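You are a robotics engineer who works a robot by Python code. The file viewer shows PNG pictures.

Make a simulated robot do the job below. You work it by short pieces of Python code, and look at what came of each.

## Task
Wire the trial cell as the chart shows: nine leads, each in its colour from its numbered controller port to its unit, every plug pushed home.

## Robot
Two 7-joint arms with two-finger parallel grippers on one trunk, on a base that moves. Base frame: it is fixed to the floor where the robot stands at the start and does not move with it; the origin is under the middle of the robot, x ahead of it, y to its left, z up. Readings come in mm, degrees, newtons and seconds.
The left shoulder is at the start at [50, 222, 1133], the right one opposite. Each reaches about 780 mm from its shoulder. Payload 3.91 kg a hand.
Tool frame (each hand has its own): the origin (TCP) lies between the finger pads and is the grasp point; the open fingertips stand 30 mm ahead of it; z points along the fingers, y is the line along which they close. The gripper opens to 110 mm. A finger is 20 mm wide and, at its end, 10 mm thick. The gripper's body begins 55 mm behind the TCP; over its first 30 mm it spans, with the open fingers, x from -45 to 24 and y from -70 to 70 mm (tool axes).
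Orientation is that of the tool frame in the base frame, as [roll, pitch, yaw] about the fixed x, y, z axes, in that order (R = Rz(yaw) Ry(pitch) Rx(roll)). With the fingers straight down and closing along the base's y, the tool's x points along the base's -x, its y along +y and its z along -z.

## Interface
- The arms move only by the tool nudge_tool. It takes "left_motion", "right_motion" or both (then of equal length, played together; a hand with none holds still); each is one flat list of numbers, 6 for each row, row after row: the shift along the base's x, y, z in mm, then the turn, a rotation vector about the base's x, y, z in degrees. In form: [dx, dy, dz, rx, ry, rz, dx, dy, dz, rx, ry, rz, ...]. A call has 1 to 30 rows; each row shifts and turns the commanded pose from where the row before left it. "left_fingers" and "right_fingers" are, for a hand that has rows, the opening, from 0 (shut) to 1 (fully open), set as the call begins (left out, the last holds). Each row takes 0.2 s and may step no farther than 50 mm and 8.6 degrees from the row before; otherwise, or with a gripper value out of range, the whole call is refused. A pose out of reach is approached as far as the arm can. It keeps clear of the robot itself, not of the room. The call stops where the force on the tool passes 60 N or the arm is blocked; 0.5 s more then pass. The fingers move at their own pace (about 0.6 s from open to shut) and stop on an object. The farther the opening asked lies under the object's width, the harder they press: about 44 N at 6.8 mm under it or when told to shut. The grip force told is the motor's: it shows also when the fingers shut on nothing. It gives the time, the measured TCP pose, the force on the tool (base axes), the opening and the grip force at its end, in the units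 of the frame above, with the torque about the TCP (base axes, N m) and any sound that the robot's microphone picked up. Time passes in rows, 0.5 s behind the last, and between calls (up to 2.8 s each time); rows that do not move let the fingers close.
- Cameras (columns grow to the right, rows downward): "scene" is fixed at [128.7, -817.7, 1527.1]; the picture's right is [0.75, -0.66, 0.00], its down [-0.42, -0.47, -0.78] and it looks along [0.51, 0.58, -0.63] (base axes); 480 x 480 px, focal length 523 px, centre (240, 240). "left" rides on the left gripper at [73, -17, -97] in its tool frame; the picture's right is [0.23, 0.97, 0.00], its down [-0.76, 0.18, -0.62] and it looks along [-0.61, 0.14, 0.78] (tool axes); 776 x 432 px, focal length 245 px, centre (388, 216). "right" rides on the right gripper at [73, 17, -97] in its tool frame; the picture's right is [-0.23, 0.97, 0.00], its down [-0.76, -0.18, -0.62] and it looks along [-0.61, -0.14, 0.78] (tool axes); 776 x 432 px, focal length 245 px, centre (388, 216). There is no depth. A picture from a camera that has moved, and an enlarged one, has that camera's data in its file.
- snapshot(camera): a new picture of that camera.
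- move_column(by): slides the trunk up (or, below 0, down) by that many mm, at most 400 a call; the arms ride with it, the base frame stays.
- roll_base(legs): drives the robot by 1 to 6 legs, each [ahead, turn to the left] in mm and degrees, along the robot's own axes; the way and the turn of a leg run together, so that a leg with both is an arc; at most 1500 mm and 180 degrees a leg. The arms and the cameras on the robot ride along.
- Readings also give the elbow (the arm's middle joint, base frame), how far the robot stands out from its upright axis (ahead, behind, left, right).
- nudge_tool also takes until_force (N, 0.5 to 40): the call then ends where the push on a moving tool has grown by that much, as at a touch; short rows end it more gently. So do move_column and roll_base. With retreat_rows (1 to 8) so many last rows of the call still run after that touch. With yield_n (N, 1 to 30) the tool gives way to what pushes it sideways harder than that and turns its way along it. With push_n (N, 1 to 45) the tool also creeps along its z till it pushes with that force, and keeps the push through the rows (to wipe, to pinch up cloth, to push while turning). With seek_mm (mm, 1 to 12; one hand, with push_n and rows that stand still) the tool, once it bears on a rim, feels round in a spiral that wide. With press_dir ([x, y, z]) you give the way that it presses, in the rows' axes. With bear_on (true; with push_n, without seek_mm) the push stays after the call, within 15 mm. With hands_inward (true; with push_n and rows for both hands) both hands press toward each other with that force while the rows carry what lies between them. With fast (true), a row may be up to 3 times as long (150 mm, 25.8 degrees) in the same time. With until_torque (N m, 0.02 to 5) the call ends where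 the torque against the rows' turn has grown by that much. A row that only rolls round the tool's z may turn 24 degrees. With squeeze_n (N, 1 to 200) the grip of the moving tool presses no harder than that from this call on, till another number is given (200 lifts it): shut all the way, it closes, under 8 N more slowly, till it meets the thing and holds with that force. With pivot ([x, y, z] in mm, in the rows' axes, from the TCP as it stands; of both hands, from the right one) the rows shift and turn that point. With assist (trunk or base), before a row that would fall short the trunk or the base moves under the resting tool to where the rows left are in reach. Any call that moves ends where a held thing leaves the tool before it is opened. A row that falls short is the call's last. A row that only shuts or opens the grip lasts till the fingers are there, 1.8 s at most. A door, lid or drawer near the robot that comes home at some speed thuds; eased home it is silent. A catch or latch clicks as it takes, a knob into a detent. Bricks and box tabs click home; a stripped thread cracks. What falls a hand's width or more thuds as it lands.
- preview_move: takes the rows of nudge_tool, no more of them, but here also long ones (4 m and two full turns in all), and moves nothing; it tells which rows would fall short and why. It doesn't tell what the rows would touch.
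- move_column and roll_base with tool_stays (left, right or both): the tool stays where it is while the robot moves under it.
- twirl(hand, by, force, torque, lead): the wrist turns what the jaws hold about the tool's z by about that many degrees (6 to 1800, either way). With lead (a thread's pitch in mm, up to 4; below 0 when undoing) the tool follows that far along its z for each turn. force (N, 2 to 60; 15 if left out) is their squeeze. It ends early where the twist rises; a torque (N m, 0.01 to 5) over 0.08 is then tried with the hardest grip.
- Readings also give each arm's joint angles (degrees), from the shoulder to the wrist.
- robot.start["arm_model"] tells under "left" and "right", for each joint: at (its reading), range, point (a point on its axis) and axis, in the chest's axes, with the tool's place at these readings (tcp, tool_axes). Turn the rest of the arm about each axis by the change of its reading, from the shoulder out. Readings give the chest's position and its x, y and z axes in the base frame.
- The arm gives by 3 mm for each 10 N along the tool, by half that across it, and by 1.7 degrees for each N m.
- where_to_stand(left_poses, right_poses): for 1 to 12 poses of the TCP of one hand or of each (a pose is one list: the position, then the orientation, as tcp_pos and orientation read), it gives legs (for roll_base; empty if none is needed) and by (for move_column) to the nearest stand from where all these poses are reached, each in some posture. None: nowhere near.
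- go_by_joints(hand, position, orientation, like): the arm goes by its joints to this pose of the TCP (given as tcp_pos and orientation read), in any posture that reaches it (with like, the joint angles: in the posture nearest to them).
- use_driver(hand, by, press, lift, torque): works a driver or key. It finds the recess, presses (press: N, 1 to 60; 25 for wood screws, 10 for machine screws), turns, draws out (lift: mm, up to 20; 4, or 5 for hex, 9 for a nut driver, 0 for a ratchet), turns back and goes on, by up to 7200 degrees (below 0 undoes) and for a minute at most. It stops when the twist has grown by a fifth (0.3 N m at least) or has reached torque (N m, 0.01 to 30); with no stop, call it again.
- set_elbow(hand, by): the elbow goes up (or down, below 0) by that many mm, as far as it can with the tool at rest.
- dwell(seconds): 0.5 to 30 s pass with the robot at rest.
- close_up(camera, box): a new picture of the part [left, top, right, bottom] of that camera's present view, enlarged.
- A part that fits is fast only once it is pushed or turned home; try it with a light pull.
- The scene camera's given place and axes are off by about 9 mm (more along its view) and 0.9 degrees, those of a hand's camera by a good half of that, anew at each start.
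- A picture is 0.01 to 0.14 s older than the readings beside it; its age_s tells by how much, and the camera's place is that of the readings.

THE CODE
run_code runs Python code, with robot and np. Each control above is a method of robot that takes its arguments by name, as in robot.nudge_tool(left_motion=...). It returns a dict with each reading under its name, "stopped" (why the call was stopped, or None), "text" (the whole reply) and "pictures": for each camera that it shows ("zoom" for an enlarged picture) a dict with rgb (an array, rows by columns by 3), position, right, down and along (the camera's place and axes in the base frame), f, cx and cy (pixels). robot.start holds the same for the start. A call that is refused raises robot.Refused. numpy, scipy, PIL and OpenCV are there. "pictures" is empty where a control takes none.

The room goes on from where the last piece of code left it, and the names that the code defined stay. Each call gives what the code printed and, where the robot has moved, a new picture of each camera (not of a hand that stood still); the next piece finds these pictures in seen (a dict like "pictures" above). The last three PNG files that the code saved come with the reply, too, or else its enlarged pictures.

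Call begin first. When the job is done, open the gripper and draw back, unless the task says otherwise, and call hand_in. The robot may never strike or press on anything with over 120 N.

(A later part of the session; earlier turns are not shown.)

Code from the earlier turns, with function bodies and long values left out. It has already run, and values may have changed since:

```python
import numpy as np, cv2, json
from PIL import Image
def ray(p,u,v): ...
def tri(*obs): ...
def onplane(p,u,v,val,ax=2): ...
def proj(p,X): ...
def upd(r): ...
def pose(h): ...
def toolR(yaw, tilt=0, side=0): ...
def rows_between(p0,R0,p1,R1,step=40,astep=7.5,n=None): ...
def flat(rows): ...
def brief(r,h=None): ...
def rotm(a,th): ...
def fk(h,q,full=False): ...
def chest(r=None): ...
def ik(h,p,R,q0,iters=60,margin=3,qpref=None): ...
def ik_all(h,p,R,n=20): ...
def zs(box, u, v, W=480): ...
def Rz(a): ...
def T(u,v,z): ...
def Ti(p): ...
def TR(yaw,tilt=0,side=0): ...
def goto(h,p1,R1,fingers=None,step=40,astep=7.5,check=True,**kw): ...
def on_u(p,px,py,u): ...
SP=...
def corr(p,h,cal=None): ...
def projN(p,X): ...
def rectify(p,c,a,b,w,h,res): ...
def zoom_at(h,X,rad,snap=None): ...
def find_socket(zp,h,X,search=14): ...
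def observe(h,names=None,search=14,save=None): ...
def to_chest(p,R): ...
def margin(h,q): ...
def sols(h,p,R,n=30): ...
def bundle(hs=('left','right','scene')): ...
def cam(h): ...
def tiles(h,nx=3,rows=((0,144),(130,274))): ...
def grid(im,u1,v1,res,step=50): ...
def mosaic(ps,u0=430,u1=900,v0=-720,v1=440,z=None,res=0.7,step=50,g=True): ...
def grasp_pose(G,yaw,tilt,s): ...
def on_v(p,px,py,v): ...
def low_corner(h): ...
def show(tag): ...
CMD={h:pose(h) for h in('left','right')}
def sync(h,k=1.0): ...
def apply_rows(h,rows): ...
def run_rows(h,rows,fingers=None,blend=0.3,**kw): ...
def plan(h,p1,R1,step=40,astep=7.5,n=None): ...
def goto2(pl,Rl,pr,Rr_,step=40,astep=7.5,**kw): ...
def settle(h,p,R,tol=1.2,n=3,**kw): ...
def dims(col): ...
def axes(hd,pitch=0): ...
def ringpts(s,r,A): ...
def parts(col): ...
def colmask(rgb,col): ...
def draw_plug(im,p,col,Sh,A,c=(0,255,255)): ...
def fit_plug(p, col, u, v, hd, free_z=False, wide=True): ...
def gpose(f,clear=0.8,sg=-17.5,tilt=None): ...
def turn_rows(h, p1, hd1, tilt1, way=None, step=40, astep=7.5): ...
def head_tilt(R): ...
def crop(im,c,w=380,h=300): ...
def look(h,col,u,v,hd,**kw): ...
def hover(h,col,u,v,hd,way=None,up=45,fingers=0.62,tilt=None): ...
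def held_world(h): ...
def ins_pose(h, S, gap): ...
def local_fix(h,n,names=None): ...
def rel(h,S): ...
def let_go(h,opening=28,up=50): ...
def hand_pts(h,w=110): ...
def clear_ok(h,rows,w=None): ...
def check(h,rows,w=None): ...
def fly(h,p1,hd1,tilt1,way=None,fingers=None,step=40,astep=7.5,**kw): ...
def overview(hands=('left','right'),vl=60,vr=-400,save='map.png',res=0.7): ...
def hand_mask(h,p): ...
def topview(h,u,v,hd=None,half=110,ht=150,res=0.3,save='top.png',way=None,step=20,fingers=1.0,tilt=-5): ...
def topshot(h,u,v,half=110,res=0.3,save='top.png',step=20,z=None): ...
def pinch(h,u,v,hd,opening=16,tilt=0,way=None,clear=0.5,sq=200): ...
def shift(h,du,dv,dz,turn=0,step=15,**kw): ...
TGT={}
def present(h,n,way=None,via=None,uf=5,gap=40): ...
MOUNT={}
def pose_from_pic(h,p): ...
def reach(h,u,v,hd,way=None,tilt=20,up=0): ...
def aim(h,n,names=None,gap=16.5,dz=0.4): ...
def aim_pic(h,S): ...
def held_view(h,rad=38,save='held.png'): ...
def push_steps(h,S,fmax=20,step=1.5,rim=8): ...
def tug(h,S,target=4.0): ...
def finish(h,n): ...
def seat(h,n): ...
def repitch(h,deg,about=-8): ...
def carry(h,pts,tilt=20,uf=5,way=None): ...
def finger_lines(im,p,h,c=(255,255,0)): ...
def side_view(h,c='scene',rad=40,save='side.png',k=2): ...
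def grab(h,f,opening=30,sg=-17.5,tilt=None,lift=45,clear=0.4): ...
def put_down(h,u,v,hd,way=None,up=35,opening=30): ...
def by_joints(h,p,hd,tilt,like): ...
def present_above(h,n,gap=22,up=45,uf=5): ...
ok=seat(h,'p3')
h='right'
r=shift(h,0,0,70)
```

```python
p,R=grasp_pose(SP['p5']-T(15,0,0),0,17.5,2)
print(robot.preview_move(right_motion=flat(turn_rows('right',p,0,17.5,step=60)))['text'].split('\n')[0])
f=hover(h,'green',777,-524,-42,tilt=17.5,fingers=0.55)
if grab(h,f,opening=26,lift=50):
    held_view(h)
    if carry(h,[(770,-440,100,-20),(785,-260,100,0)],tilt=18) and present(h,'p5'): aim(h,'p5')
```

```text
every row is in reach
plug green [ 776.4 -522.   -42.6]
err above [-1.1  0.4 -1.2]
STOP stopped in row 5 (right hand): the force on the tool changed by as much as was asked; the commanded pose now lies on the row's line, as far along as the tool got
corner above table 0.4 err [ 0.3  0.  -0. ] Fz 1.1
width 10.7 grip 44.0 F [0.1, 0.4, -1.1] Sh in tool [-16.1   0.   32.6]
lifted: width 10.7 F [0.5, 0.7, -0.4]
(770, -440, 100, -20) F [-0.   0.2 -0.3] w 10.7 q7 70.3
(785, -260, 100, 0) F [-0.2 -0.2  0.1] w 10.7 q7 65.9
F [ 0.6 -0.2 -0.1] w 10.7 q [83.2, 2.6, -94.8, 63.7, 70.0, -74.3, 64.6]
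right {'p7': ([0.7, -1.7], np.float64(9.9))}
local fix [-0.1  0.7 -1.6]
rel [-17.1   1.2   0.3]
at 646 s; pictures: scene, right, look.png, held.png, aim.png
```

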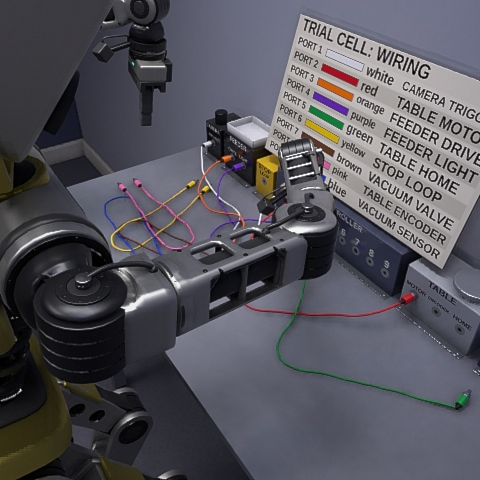

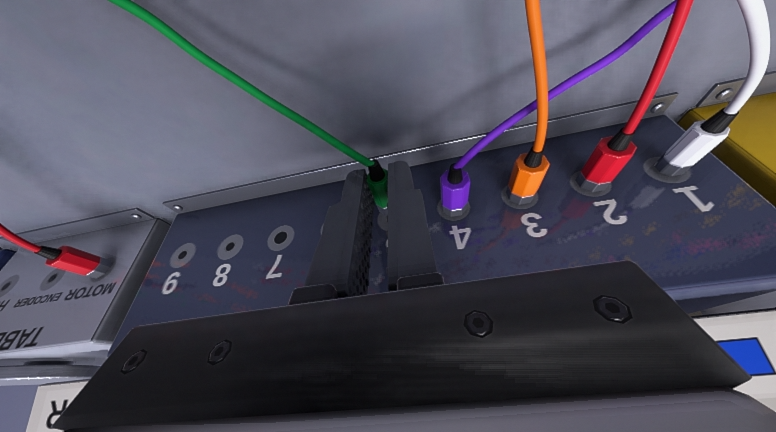

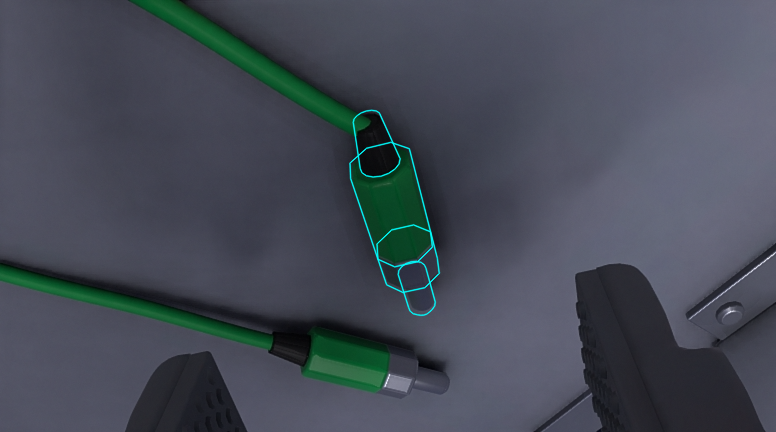

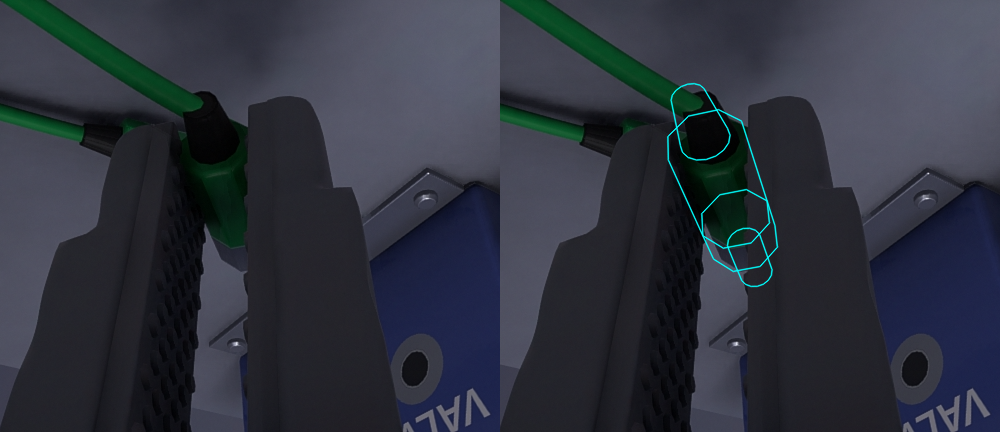

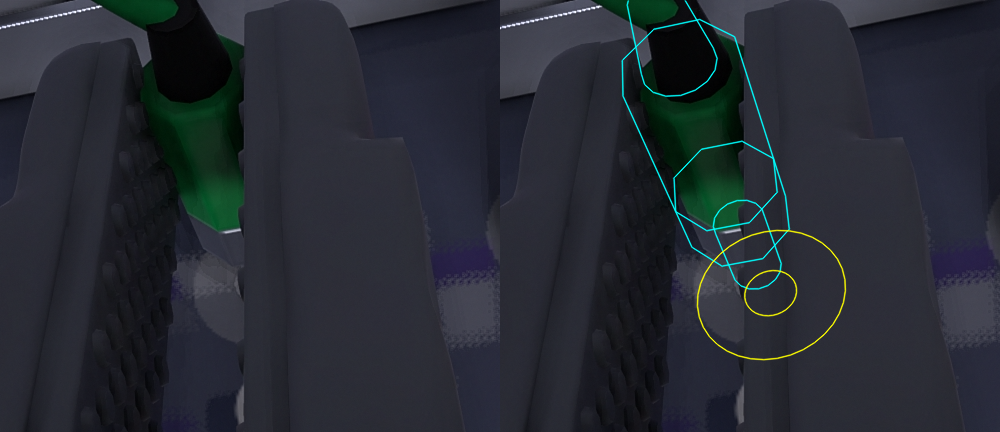

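```python
MOUNT['left']=(np.array([73.,-17,-97.3]),MOUNT['left'][1]);MOUNT['right']=(np.array([73.,17,-97.3]),MOUNT['right'][1])
shift(h,0,-0.8,0,blend=0)
ok=seat(h,'p5')
if ok:
    shift(h,-60,0,30)
    f=hover(h,'green',790,-572,5,tilt=17.5,fingers=0.55,up=60)
```

```text
0 [-15.7  -1.3   0.6] F [-0.  -0.5  0.4] tilt 17.7
  1 [-13.9  -3.    1.5] F [ 0.2 -0.  -0.4] tilt 17.7
  2 [-13.6  -1.3   0.5] F [-0.2  0.4 -0.5] tilt 17.6
  3 [-11.5  -0.9  -0.9] F [-1.3 -0.3 -2.2] tilt 17.5
  4 [-10.5  -0.9   0.2] F [-3.7 -1.  -0.6] tilt 17.2
  5 [-10.3  -0.8   0.2] F [-3.8 -1.  -0.4] tilt 17.2
  6 [-9.8 -0.8  0.2] F [-4.2 -1.9 -0.4] tilt 17.2
  7 [-8.7 -0.6  0.6] F [-7.6 -1.8 -0. ] tilt 17.1
  8 [-6.9 -1.8  0.2] F [-9.3 -1.  -0.3] tilt 16.8
  9 [-6.6 -1.8  0.2] F [-10.7  -1.7   0.6] tilt 16.8
  10 [-4.  -1.  -0.4] F [-9.  -1.2 -0.5] tilt 16.8
  >> ['heard: snap']
  11 [-4.4 -1.4 -0.1] F [-9.4 -0.8 -0.6] tilt 16.8
  tug [-4.4 -1.4 -0.1] [-4.  -2.  -0.5] F [ 5.1  3.2 -0.7] True
{'motor': 'red', 'light': 'purple', 'p4': 'purple', 'p2': 'red', 'cam': 'white', 'p1': 'white', 'drive': 'orange', 'p3': 'orange', 'p5': 'green'}
plug green [ 793.4 -572.    13.8]
at 666 s; pictures: scene, right, seat.png, look.png
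```

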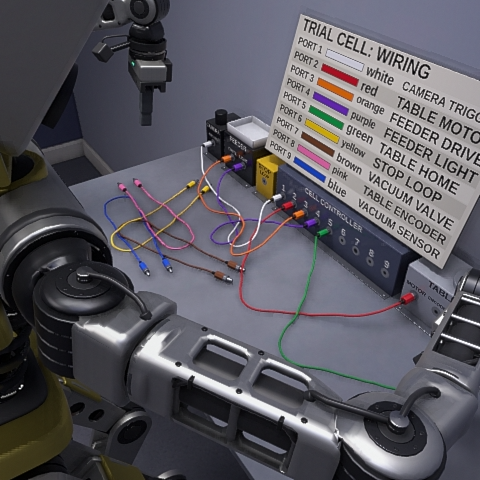

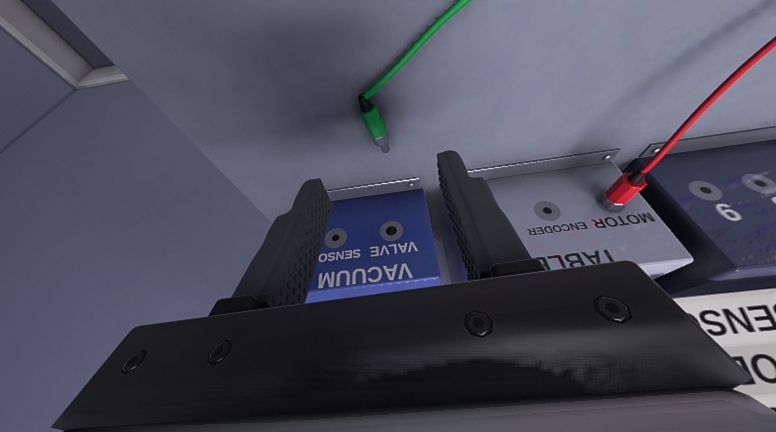

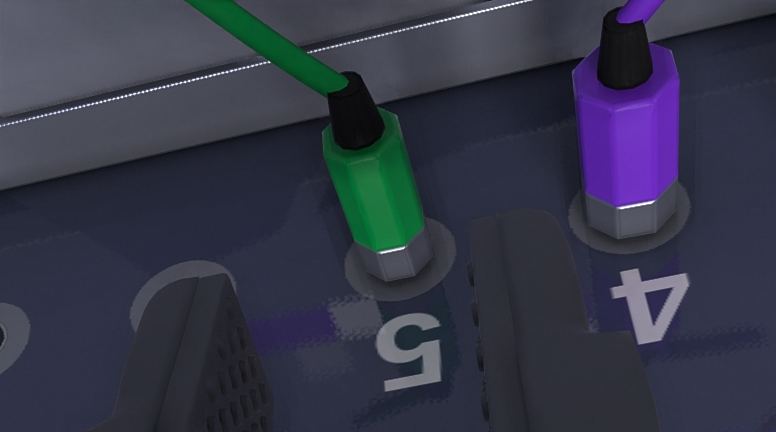

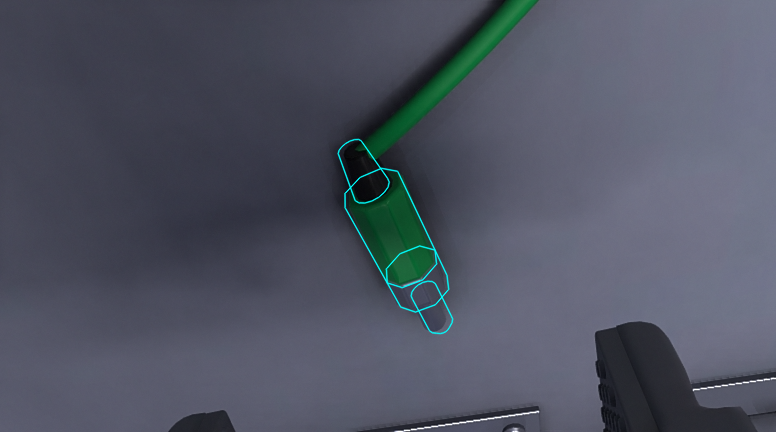

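```python
UB={'left':0.5,'right':-3.2}
def aim(h,n,names=None,gap=16.5,dz=0.4):
    d=Ti(local_fix(h,n,names));S=SP[n]+T(UB[h],0.4*d[1],0.3*d[2]+dz);TGT[h]=S
    p,R,tl=ins_pose(h,S,gap);r=run_rows(h,plan(h,p,R,step=6),until_force=4)
    if r['stopped']: brief(r,h)
    else: settle(h,p,R,tol=1.5,n=2,until_force=4)
    print('rel',rel(h,S))
    aim_pic(h,S-T(UB[h],0,0));return S
if grab(h,f,opening=26,lift=50):
    held_view(h)
    if present(h,'home'): aim(h,'home')
```

```text
err above [-0.3 -0.2 -0.1]
STOP stopped in row 7 (right hand): the force on the tool changed by as much as was asked; the commanded pose now lies on the row's line, as far along as the tool got
corner above table 0.7 err [-1.  -1.   0.3] Fz 1.0
width 10.5 grip 44.1 F [-0.4, 0.3, 0.7] Sh in tool [-17.2   0.   32.7]
lifted: width 10.5 F [-0.2, -0.7, -0.1]
F [-0.3  0.2  0.3] w 10.5 q [78.8, 51.5, -89.0, 83.6, 73.7, -67.0, 35.2]
right {'enc': ([-0.3, -0.7], np.float64(7.1)), 'valve': ([-1.1, -0.9], np.float64(10.1)), 'sensor': ([-1.4, -1.2], np.float64(7.1))}
local fix [-0.7 -0.5 -0.5]
rel [-14.1  -1.1  -0.7]
at 681 s; pictures: scene, right, held.png, aim.png
```

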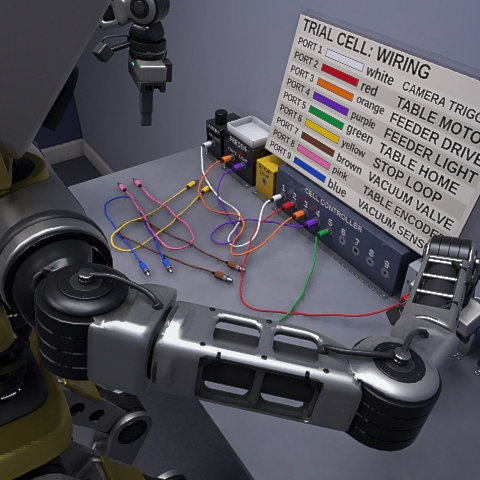

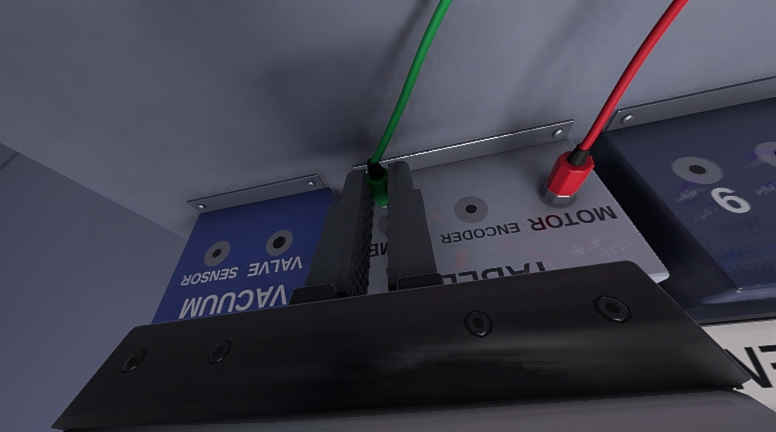

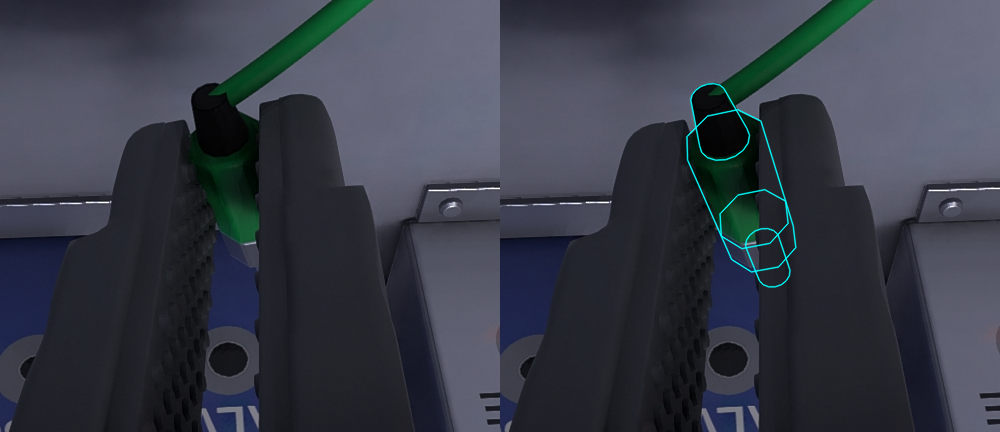

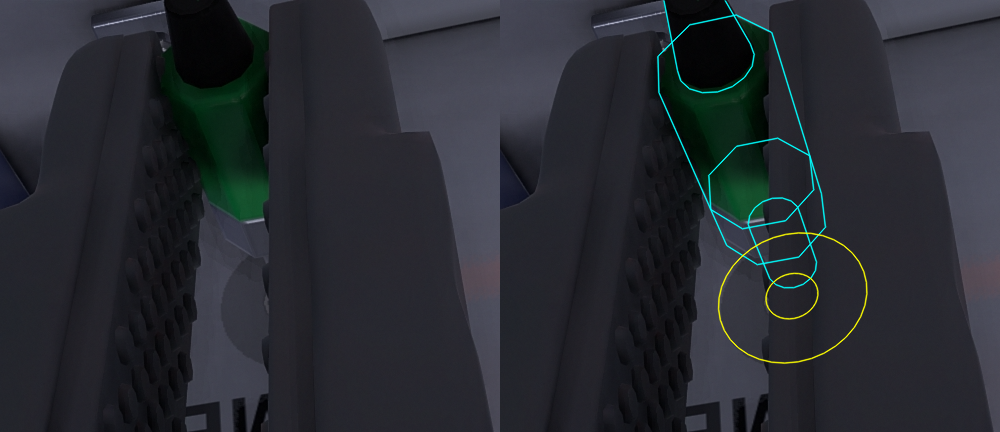

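```python
shift(h,0,0.3,0.5,blend=0)
ok=seat(h,'home')
if ok:
    shift(h,-60,0,30);overview(hands=('right',),vr=-380)
    r=fly('right',T(560,-560,1020),0,10)
    zp,sn=topview('left',730,170,half=90,ht=120,res=0.24,step=10)
```

```text
0 [-13.9   0.4  -1.3] F [-0.2 -0.3  0.1] tilt 17.5
  1 [-11.8   1.   -0.5] F [ 0.3 -0.1 -0. ] tilt 17.5
  2 [-10.8  -0.1  -1.3] F [ 0.4  0.5 -0.3] tilt 17.5
  3 [-9.  -0.5 -0.9] F [ 0.2  0.2 -0.2] tilt 17.3
  4 [-8.1  0.8 -0.8] F [-0.7 -1.2  0.1] tilt 17.5
  5 [-7.2 -0.3 -0.4] F [-1.9 -1.5  1.7] tilt 17.6
  6 [-6.4 -1.3 -1.2] F [-2.4 -1.7  2.1] tilt 17.6
  7 [-4.7 -1.2 -0.4] F [-3.4 -1.4  2.4] tilt 17.6
  8 [-2.8 -0.8 -1.2] F [-4.1 -1.   2.3] tilt 17.6
  9 [-3.4 -1.5  0.5] F [-6.8 -2.   3.3] tilt 17.2
  10 [-2.9 -1.4  0.5] F [-7.8 -2.2  3.1] tilt 17.2
  11 [-0.8  0.   0.3] F [-10.6  -2.2   3. ] tilt 17.2
  12 [0.5 1.  0.3] F [-9.4 -1.9  3.2] tilt 17.1
  >> ['heard: snap']
  13 [ 1.3 -1.6  0.8] F [-9.  -2.7  3.8] tilt 17.1
  tug [ 1.3 -1.6  0.8] [ 3.4 -0.9  0.3] F [ 6.5 -2.4 -0. ] True
{'motor': 'red', 'light': 'purple', 'p4': 'purple', 'p2': 'red', 'cam': 'white', 'p1': 'white', 'drive': 'orange', 'p3': 'orange', 'p5': 'green', 'home': 'green'}
at 706 s; pictures: scene, right, left, seat.png, map.png, top.png
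```

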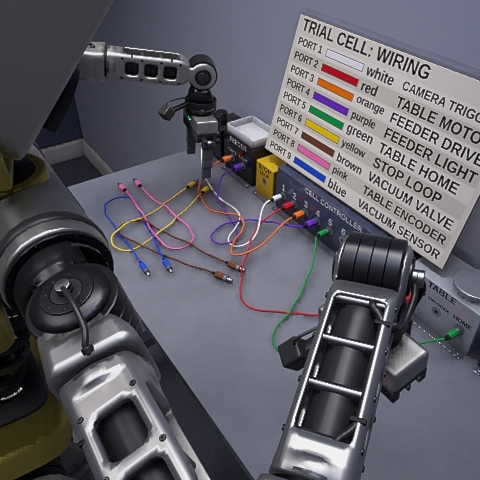

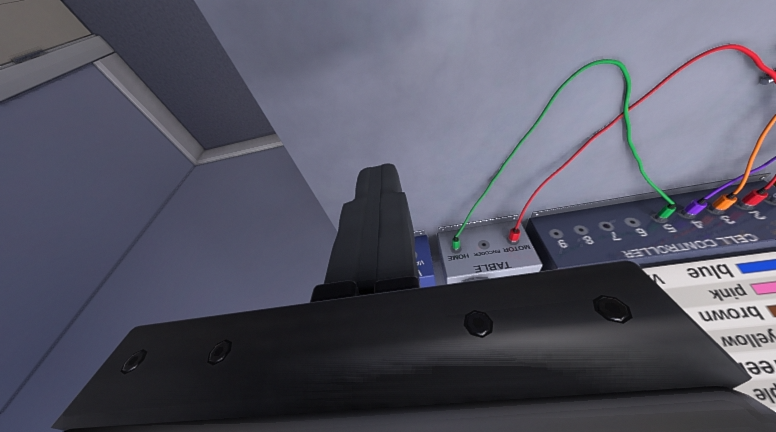

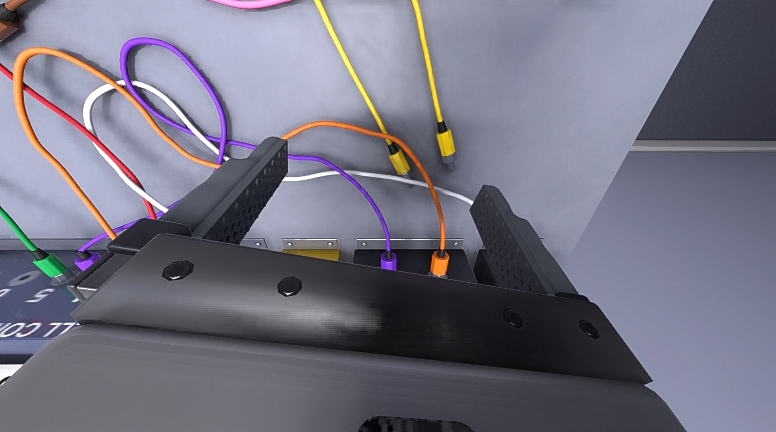

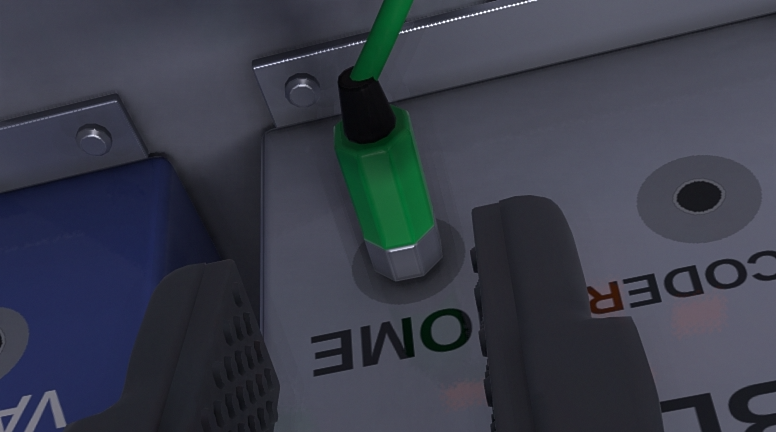

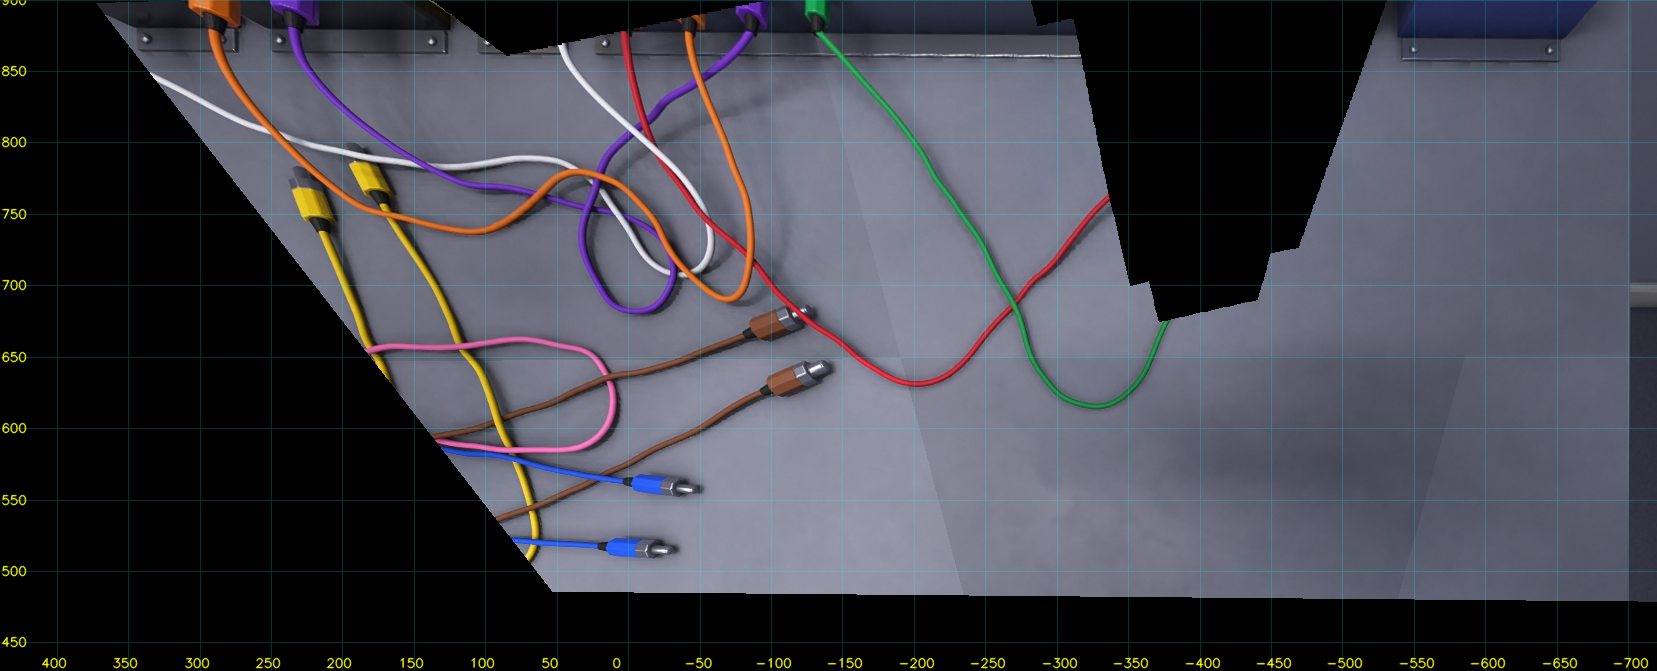

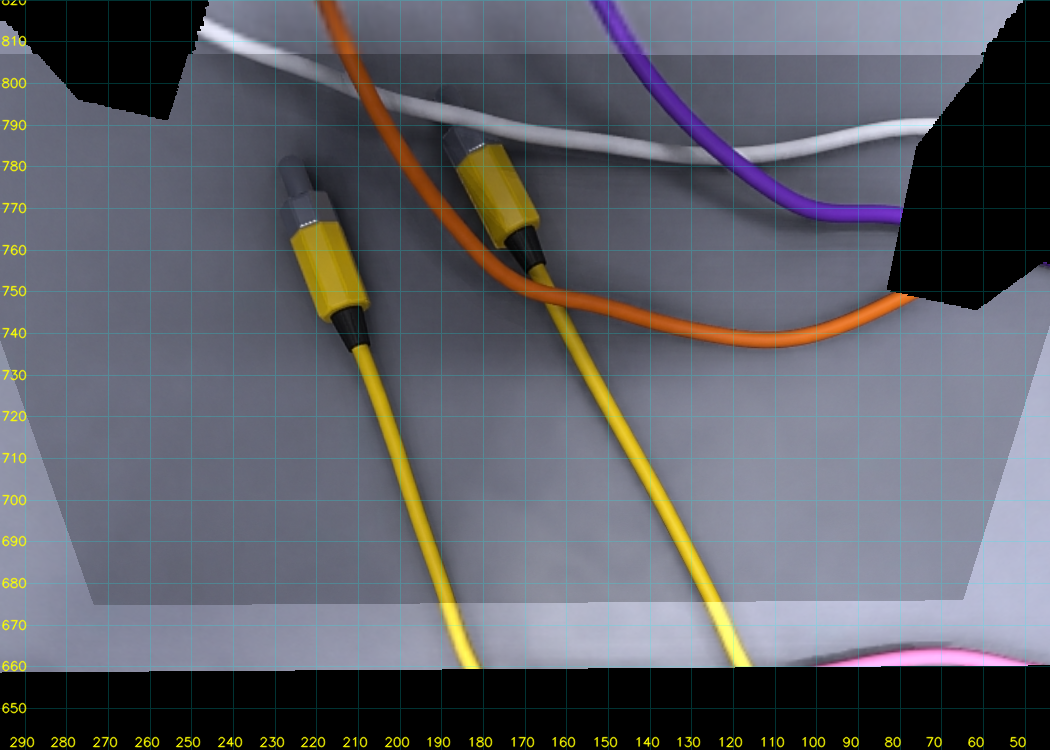

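```python
h='left'
r=pinch(h,738.5,112,-90,opening=16,sq=15,way=-1)
if r and 1.5<r[h+'_gripper_width']<5:
    r=shift(h,0,0,45,until_force=4);r=shift(h,60,-52,0,until_force=4);r=shift(h,0,0,-28,until_force=2.5);brief(r,h)
r=run_rows(h,[[0]*6]*2,fingers=18/110,squeeze_n=200);r=shift(h,0,0,40);r=shift(h,-50,0,30)
zp,sn=topview('left',735,110,half=115,ht=140,res=0.3,step=20)
```

```text
corner above table 0.5 err [-0.6  0.1 -0. ]
width 3.1 grip 18.7 F [-0.4, 0.2, 0.6]
  left p [799.6, -39.0, 848.2] o [180.0, 0.0, 82.9] F [-0.1, 0.9, -0.2] w 3.1 g 18.0 q [87.1, 36.1, -104.9, 70.3, 93.4, -73.5, -55.7]
at 727 s; pictures: scene, left, top.png
```

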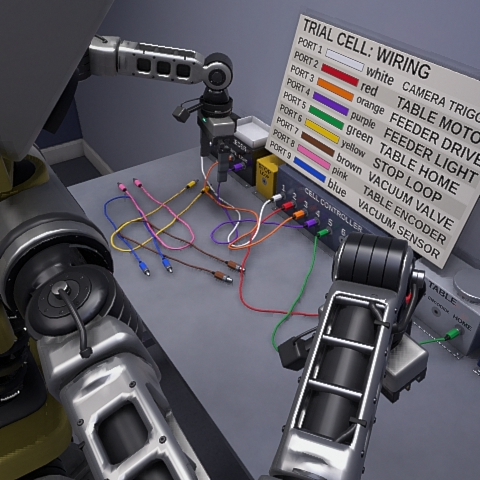

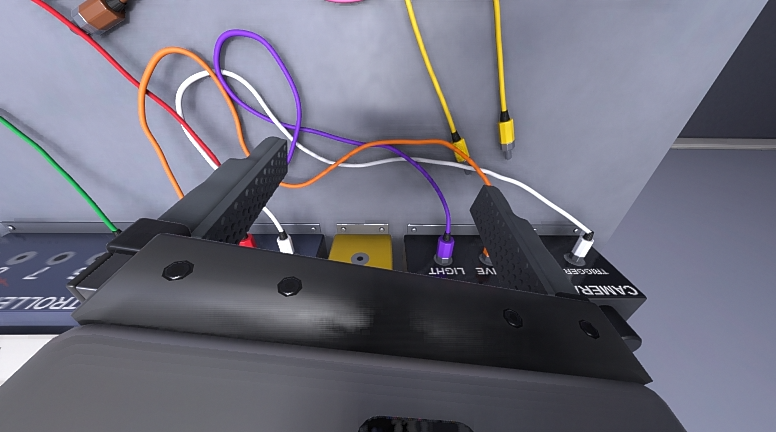

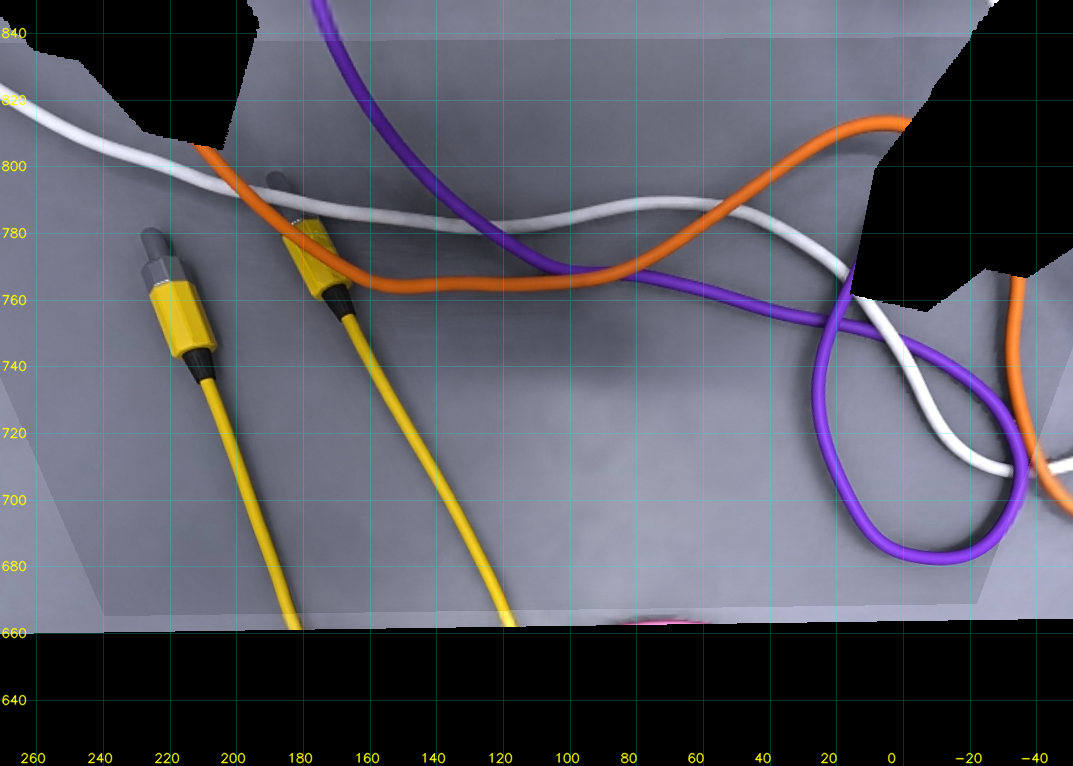

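```python
r=pinch(h,728,150,30,opening=16,sq=15)
if r and 1.5<r[h+'_gripper_width']<5:
    r=shift(h,0,0,4);r=shift(h,-32,-20,3,until_force=4);r=shift(h,-14,-32,0,turn=10,until_force=4);r=shift(h,0,0,-4,until_force=2.5);brief(r,h)
r=run_rows(h,[[0]*6]*2,fingers=18/110,squeeze_n=200);r=shift(h,0,0,60)
zp,sn=topview('left',690,130,half=115,ht=140,res=0.3,step=20)
```

```text
STOP stopped in row 2 (left hand): the force on the tool changed by as much as was asked; the commanded pose now lies on the row's line, as far along as the tool got
corner above table -1.3 err [-0.1  0.1 -1.8]
width 3.5 grip 14.7 F [0.4, 1.3, 0.5]
  left p [690.9, 13.4, 833.4] o [-180.0, 0.1, -147.4] F [-0.5, 0.4, 0.0] w 3.5 g 14.9 q [92.6, 56.8, -114.7, 103.0, 86.1, -67.7, 86.6]
at 743 s; pictures: scene, left, top.png
```

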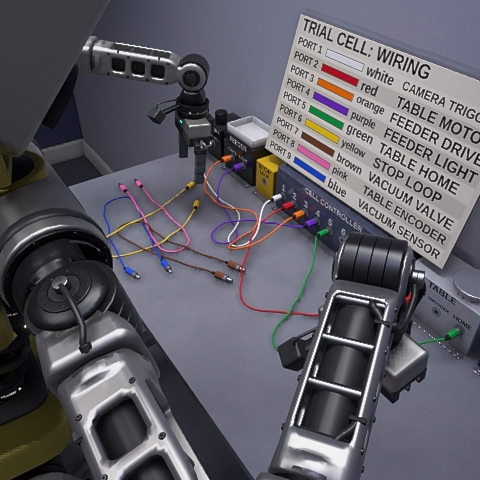

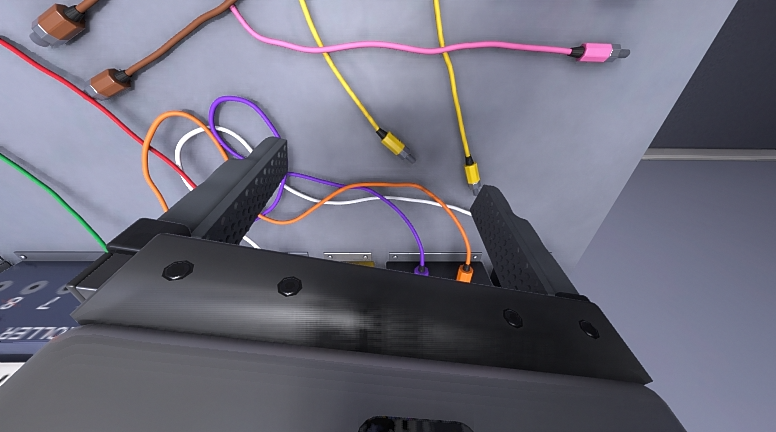

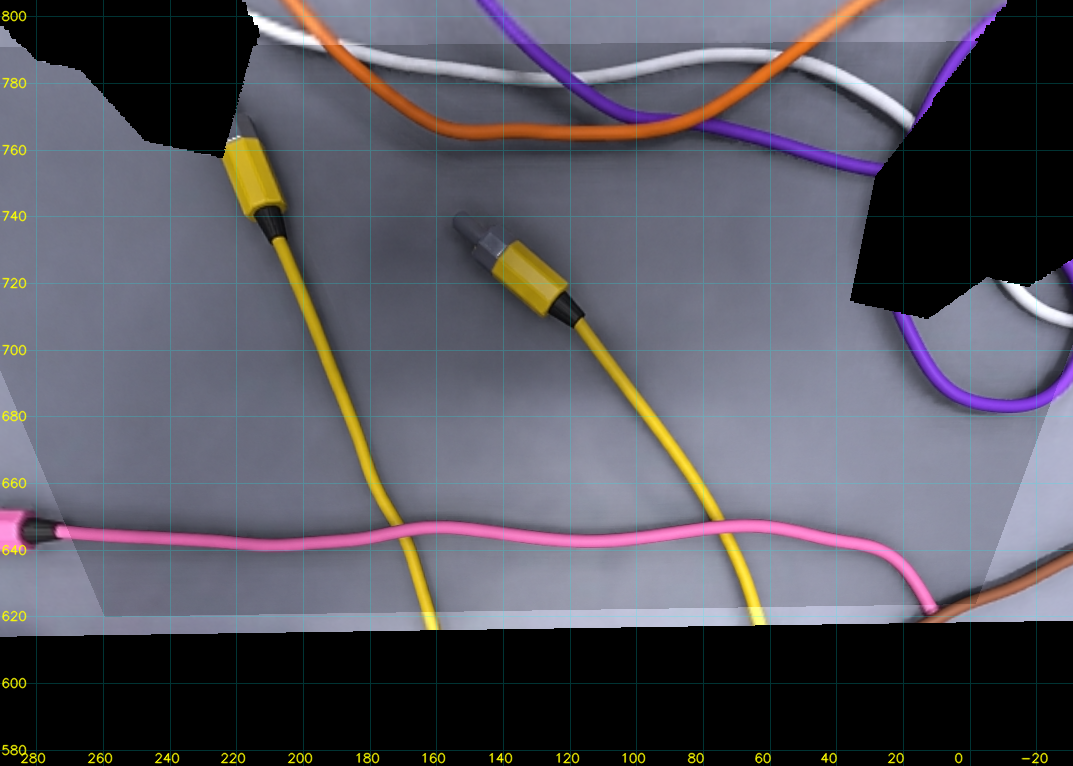

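```python
r=fly('left',T(570,130,1060),-13,-8,fingers=0)
ps=tiles('left');Image.fromarray(mosaic(ps,420,800,-250,400,res=0.42)).save('map.png')
```

```text
at 745 s; pictures: scene, left, map.png
```

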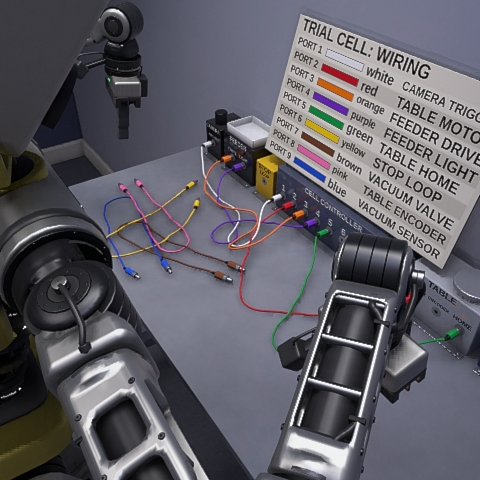

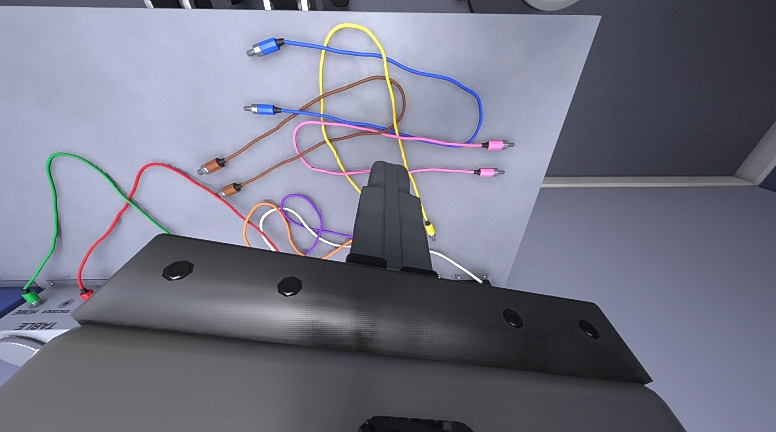

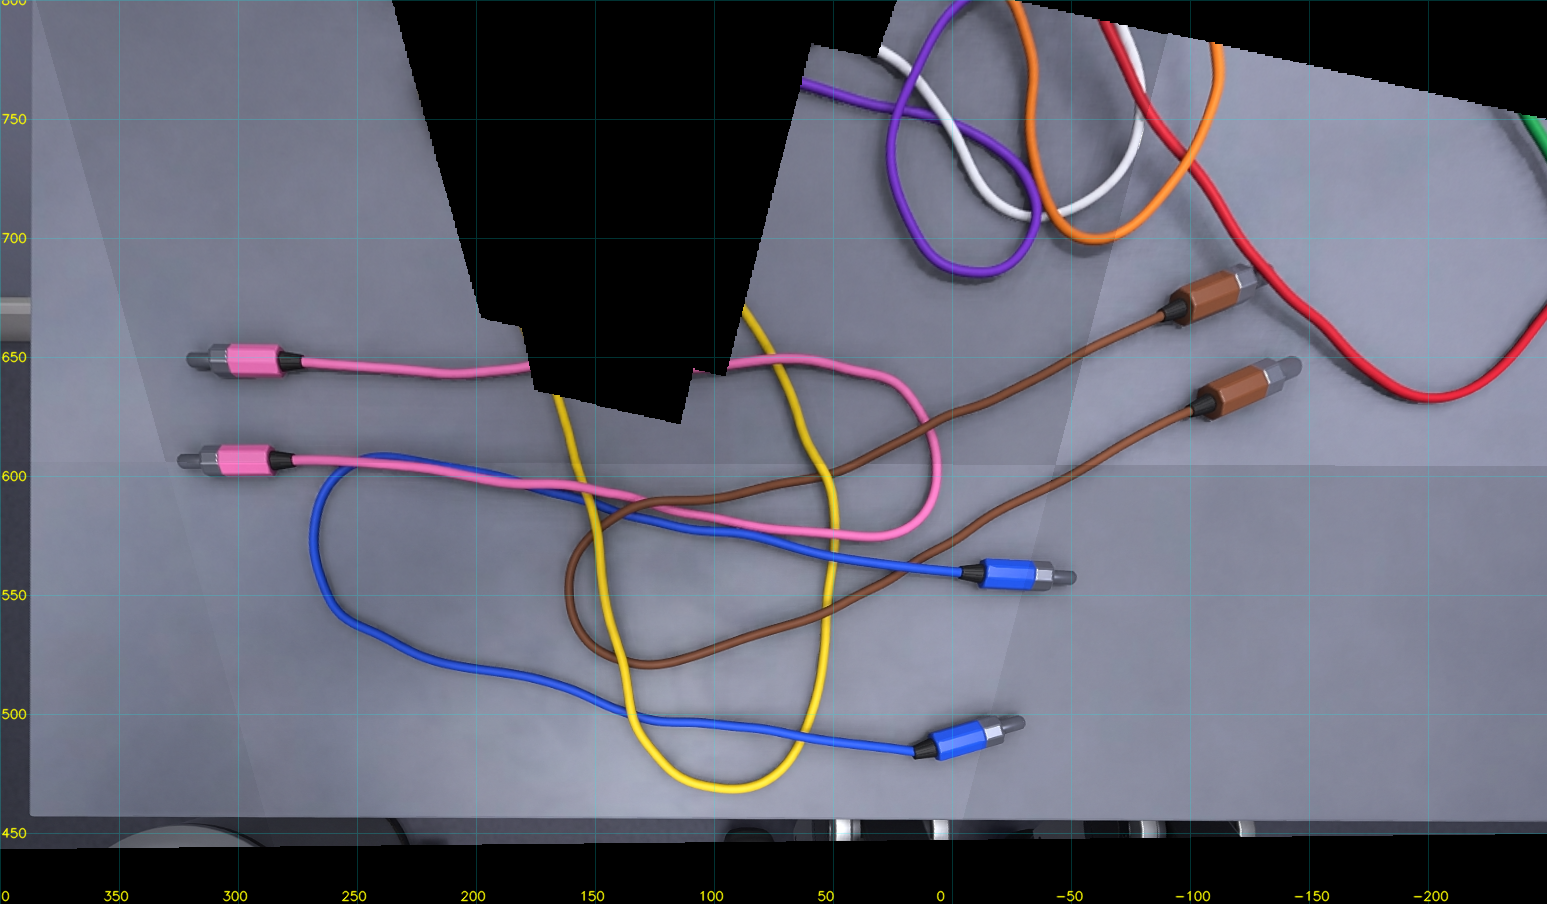

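```python
h='left'
f=hover(h,'yellow',751,215,21,tilt=17.5,fingers=0.55,up=50)
if grab(h,f,opening=26,lift=45):
    held_view(h)
    if carry(h,[(750,150,75,10)],tilt=18) and present_above(h,'stop',gap=26,up=30): aim(h,'stop');side_view(h,k=3)
```

```text
plug yellow [750.6 214.8  22.1]
err above [-0.3 -1.6 -0.7]
STOP stopped in row 7 (left hand): the force on the tool changed by as much as was asked; the commanded pose now lies on the row's line, as far along as the tool got
corner above table -1.5 err [ 0.2 -1.9 -1.9] Fz -0.2
width 10.8 grip 40.6 F [-0.1, 0.8, 0.3] Sh in tool [-17.2   0.   31.5]
lifted: width 10.7 F [-0.5, 0.0, -0.5]
(750, 150, 75, 10) F [ 0.2 -0.2 -0.2] w 10.7 q7 53.1
F [-0.6  0.  -0.1] w 10.7 q [92.2, 43.0, -109.1, 81.3, 82.0, -59.4, 42.9]
left {}
rel [-16.7   0.4   0.7]
at 765 s; pictures: scene, left, held.png, aim.png, side.png
```

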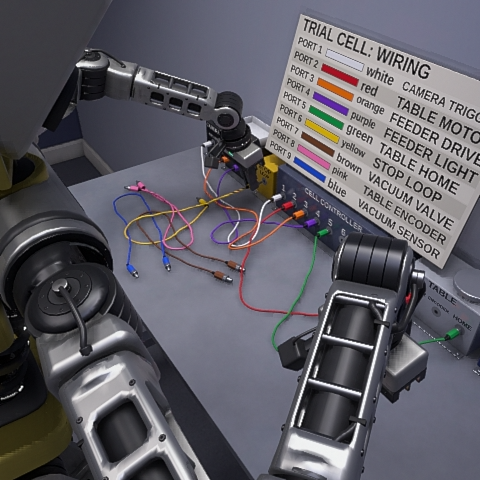

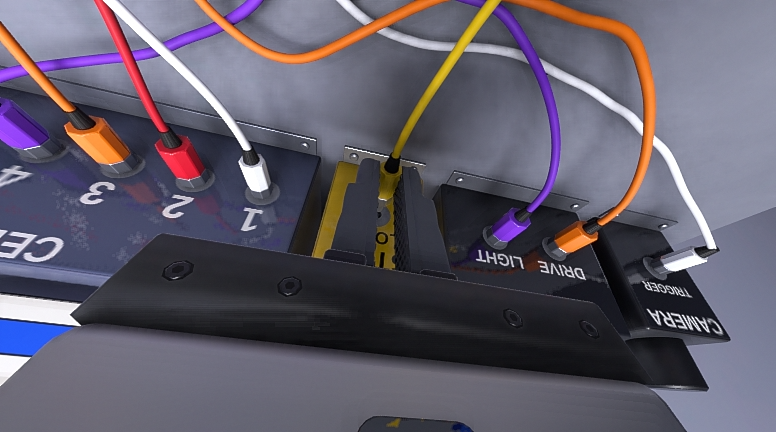

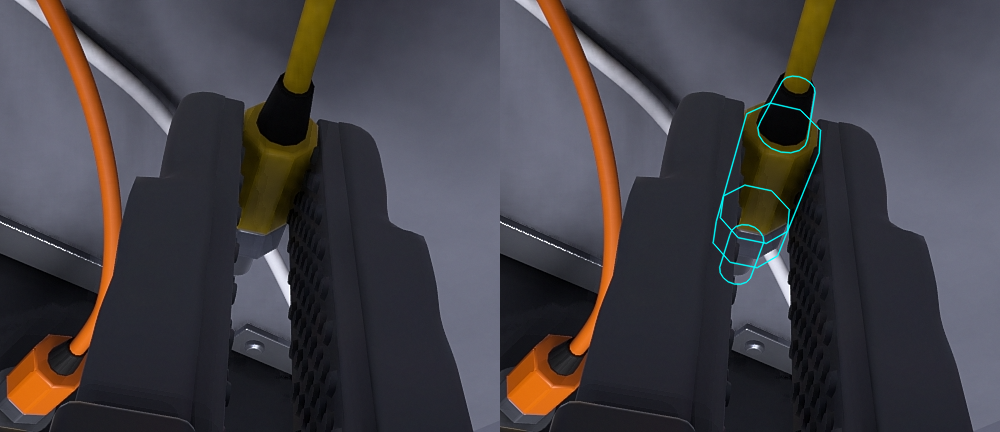

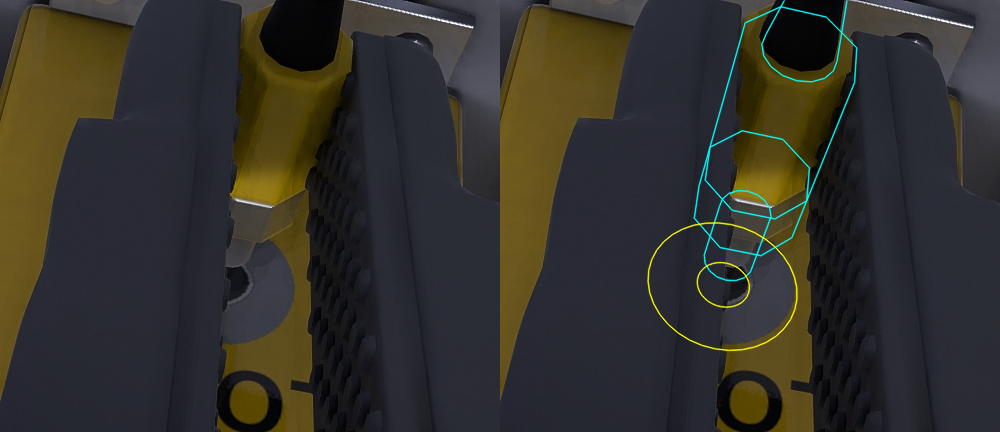

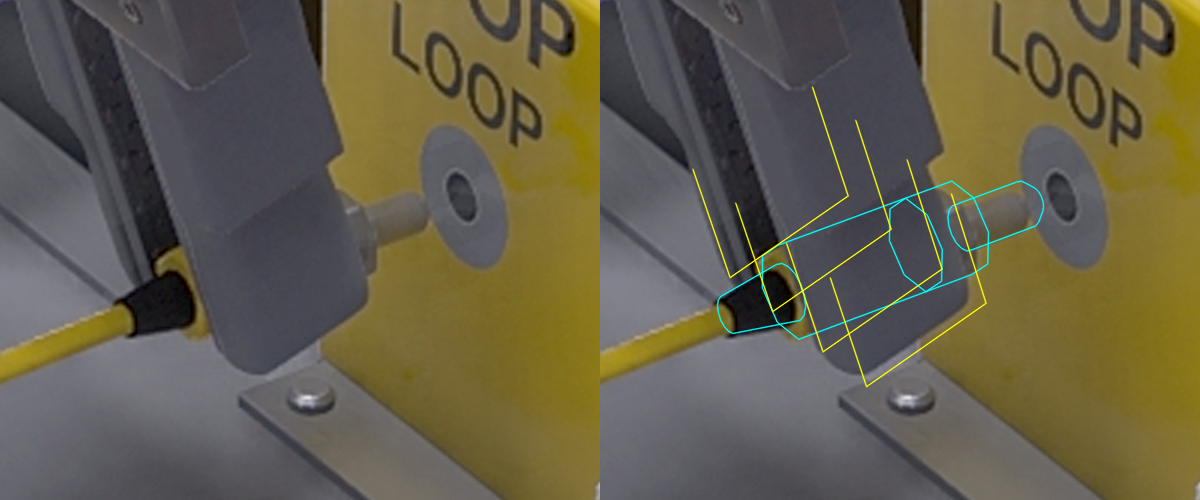

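```python
def pilemap(h='left',u=590,v=110,box=(430,860,-280,400),res=0.44,z=1070):
    p,R=CMD[h]
    if p[2]<930: run_rows(h,[[0,0,(940-p[2])/3,0,0,0]]*3)
    fly(h,T(u,v,z),-13 if h=='left' else 13,-8,fingers=1)
    ps=tiles(h);Image.fromarray(mosaic(ps,*box,res=res)).save('map.png');return ps
ok=seat(h,'stop')
if ok: shift(h,-60,0,30);ps=pilemap(v=130)
```

```text
0 [-15.8   1.2  -0.7] F [-0.3  0.1 -0.5] tilt 17.5
  1 [-13.   -0.7   0.7] F [-0.4  0.2 -0.1] tilt 17.5
  2 [-11.6  -0.7  -0.7] F [-0.4 -0.2 -0.3] tilt 17.5
  3 [-10.6   0.1   0.8] F [-0.5  0.1  0.3] tilt 17.5
  4 [-9.6  0.1  0.1] F [ 0.  -0.1 -0.1] tilt 17.5
  5 [-9.3  0.6 -0.3] F [-1.1  2.   0.1] tilt 17.5
  6 [-7.9  0.8  0. ] F [-2.6  1.3 -1.4] tilt 17.4
  7 [-6.2  0.5 -0.1] F [-3.5  0.6 -0.9] tilt 17.1
  8 [-5.8  1.8 -1.3] F [-4.5  1.1 -1.7] tilt 17.0
  9 [-5.4  1.6 -1.2] F [-6.1  0.7 -1.1] tilt 17.1
  10 [-3.1 -0.2  0.4] F [-8.   1.1  0.5] tilt 17.1
  11 [-3.6  1.2 -0.9] F [-10.4   0.7   0.4] tilt 16.7
  12 [0.6 0.5 0.1] F [-9.6  0.2 -0.5] tilt 16.7
  >> ['heard: snap']
  13 [ 1.8  2.  -0.6] F [-9.6  1.8  1.1] tilt 16.8
  tug [ 1.8  2.  -0.6] [ 1.9  2.  -0.6] F [ 5.6 -0.7 -3.8] True
{'motor': 'red', 'light': 'purple', 'p4': 'purple', 'p2': 'red', 'cam': 'white', 'p1': 'white', 'drive': 'orange', 'p3': 'orange', 'p5': 'green', 'home': 'green', 'stop': 'yellow'}
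at 784 s; pictures: scene, left, seat.png, map.png
```

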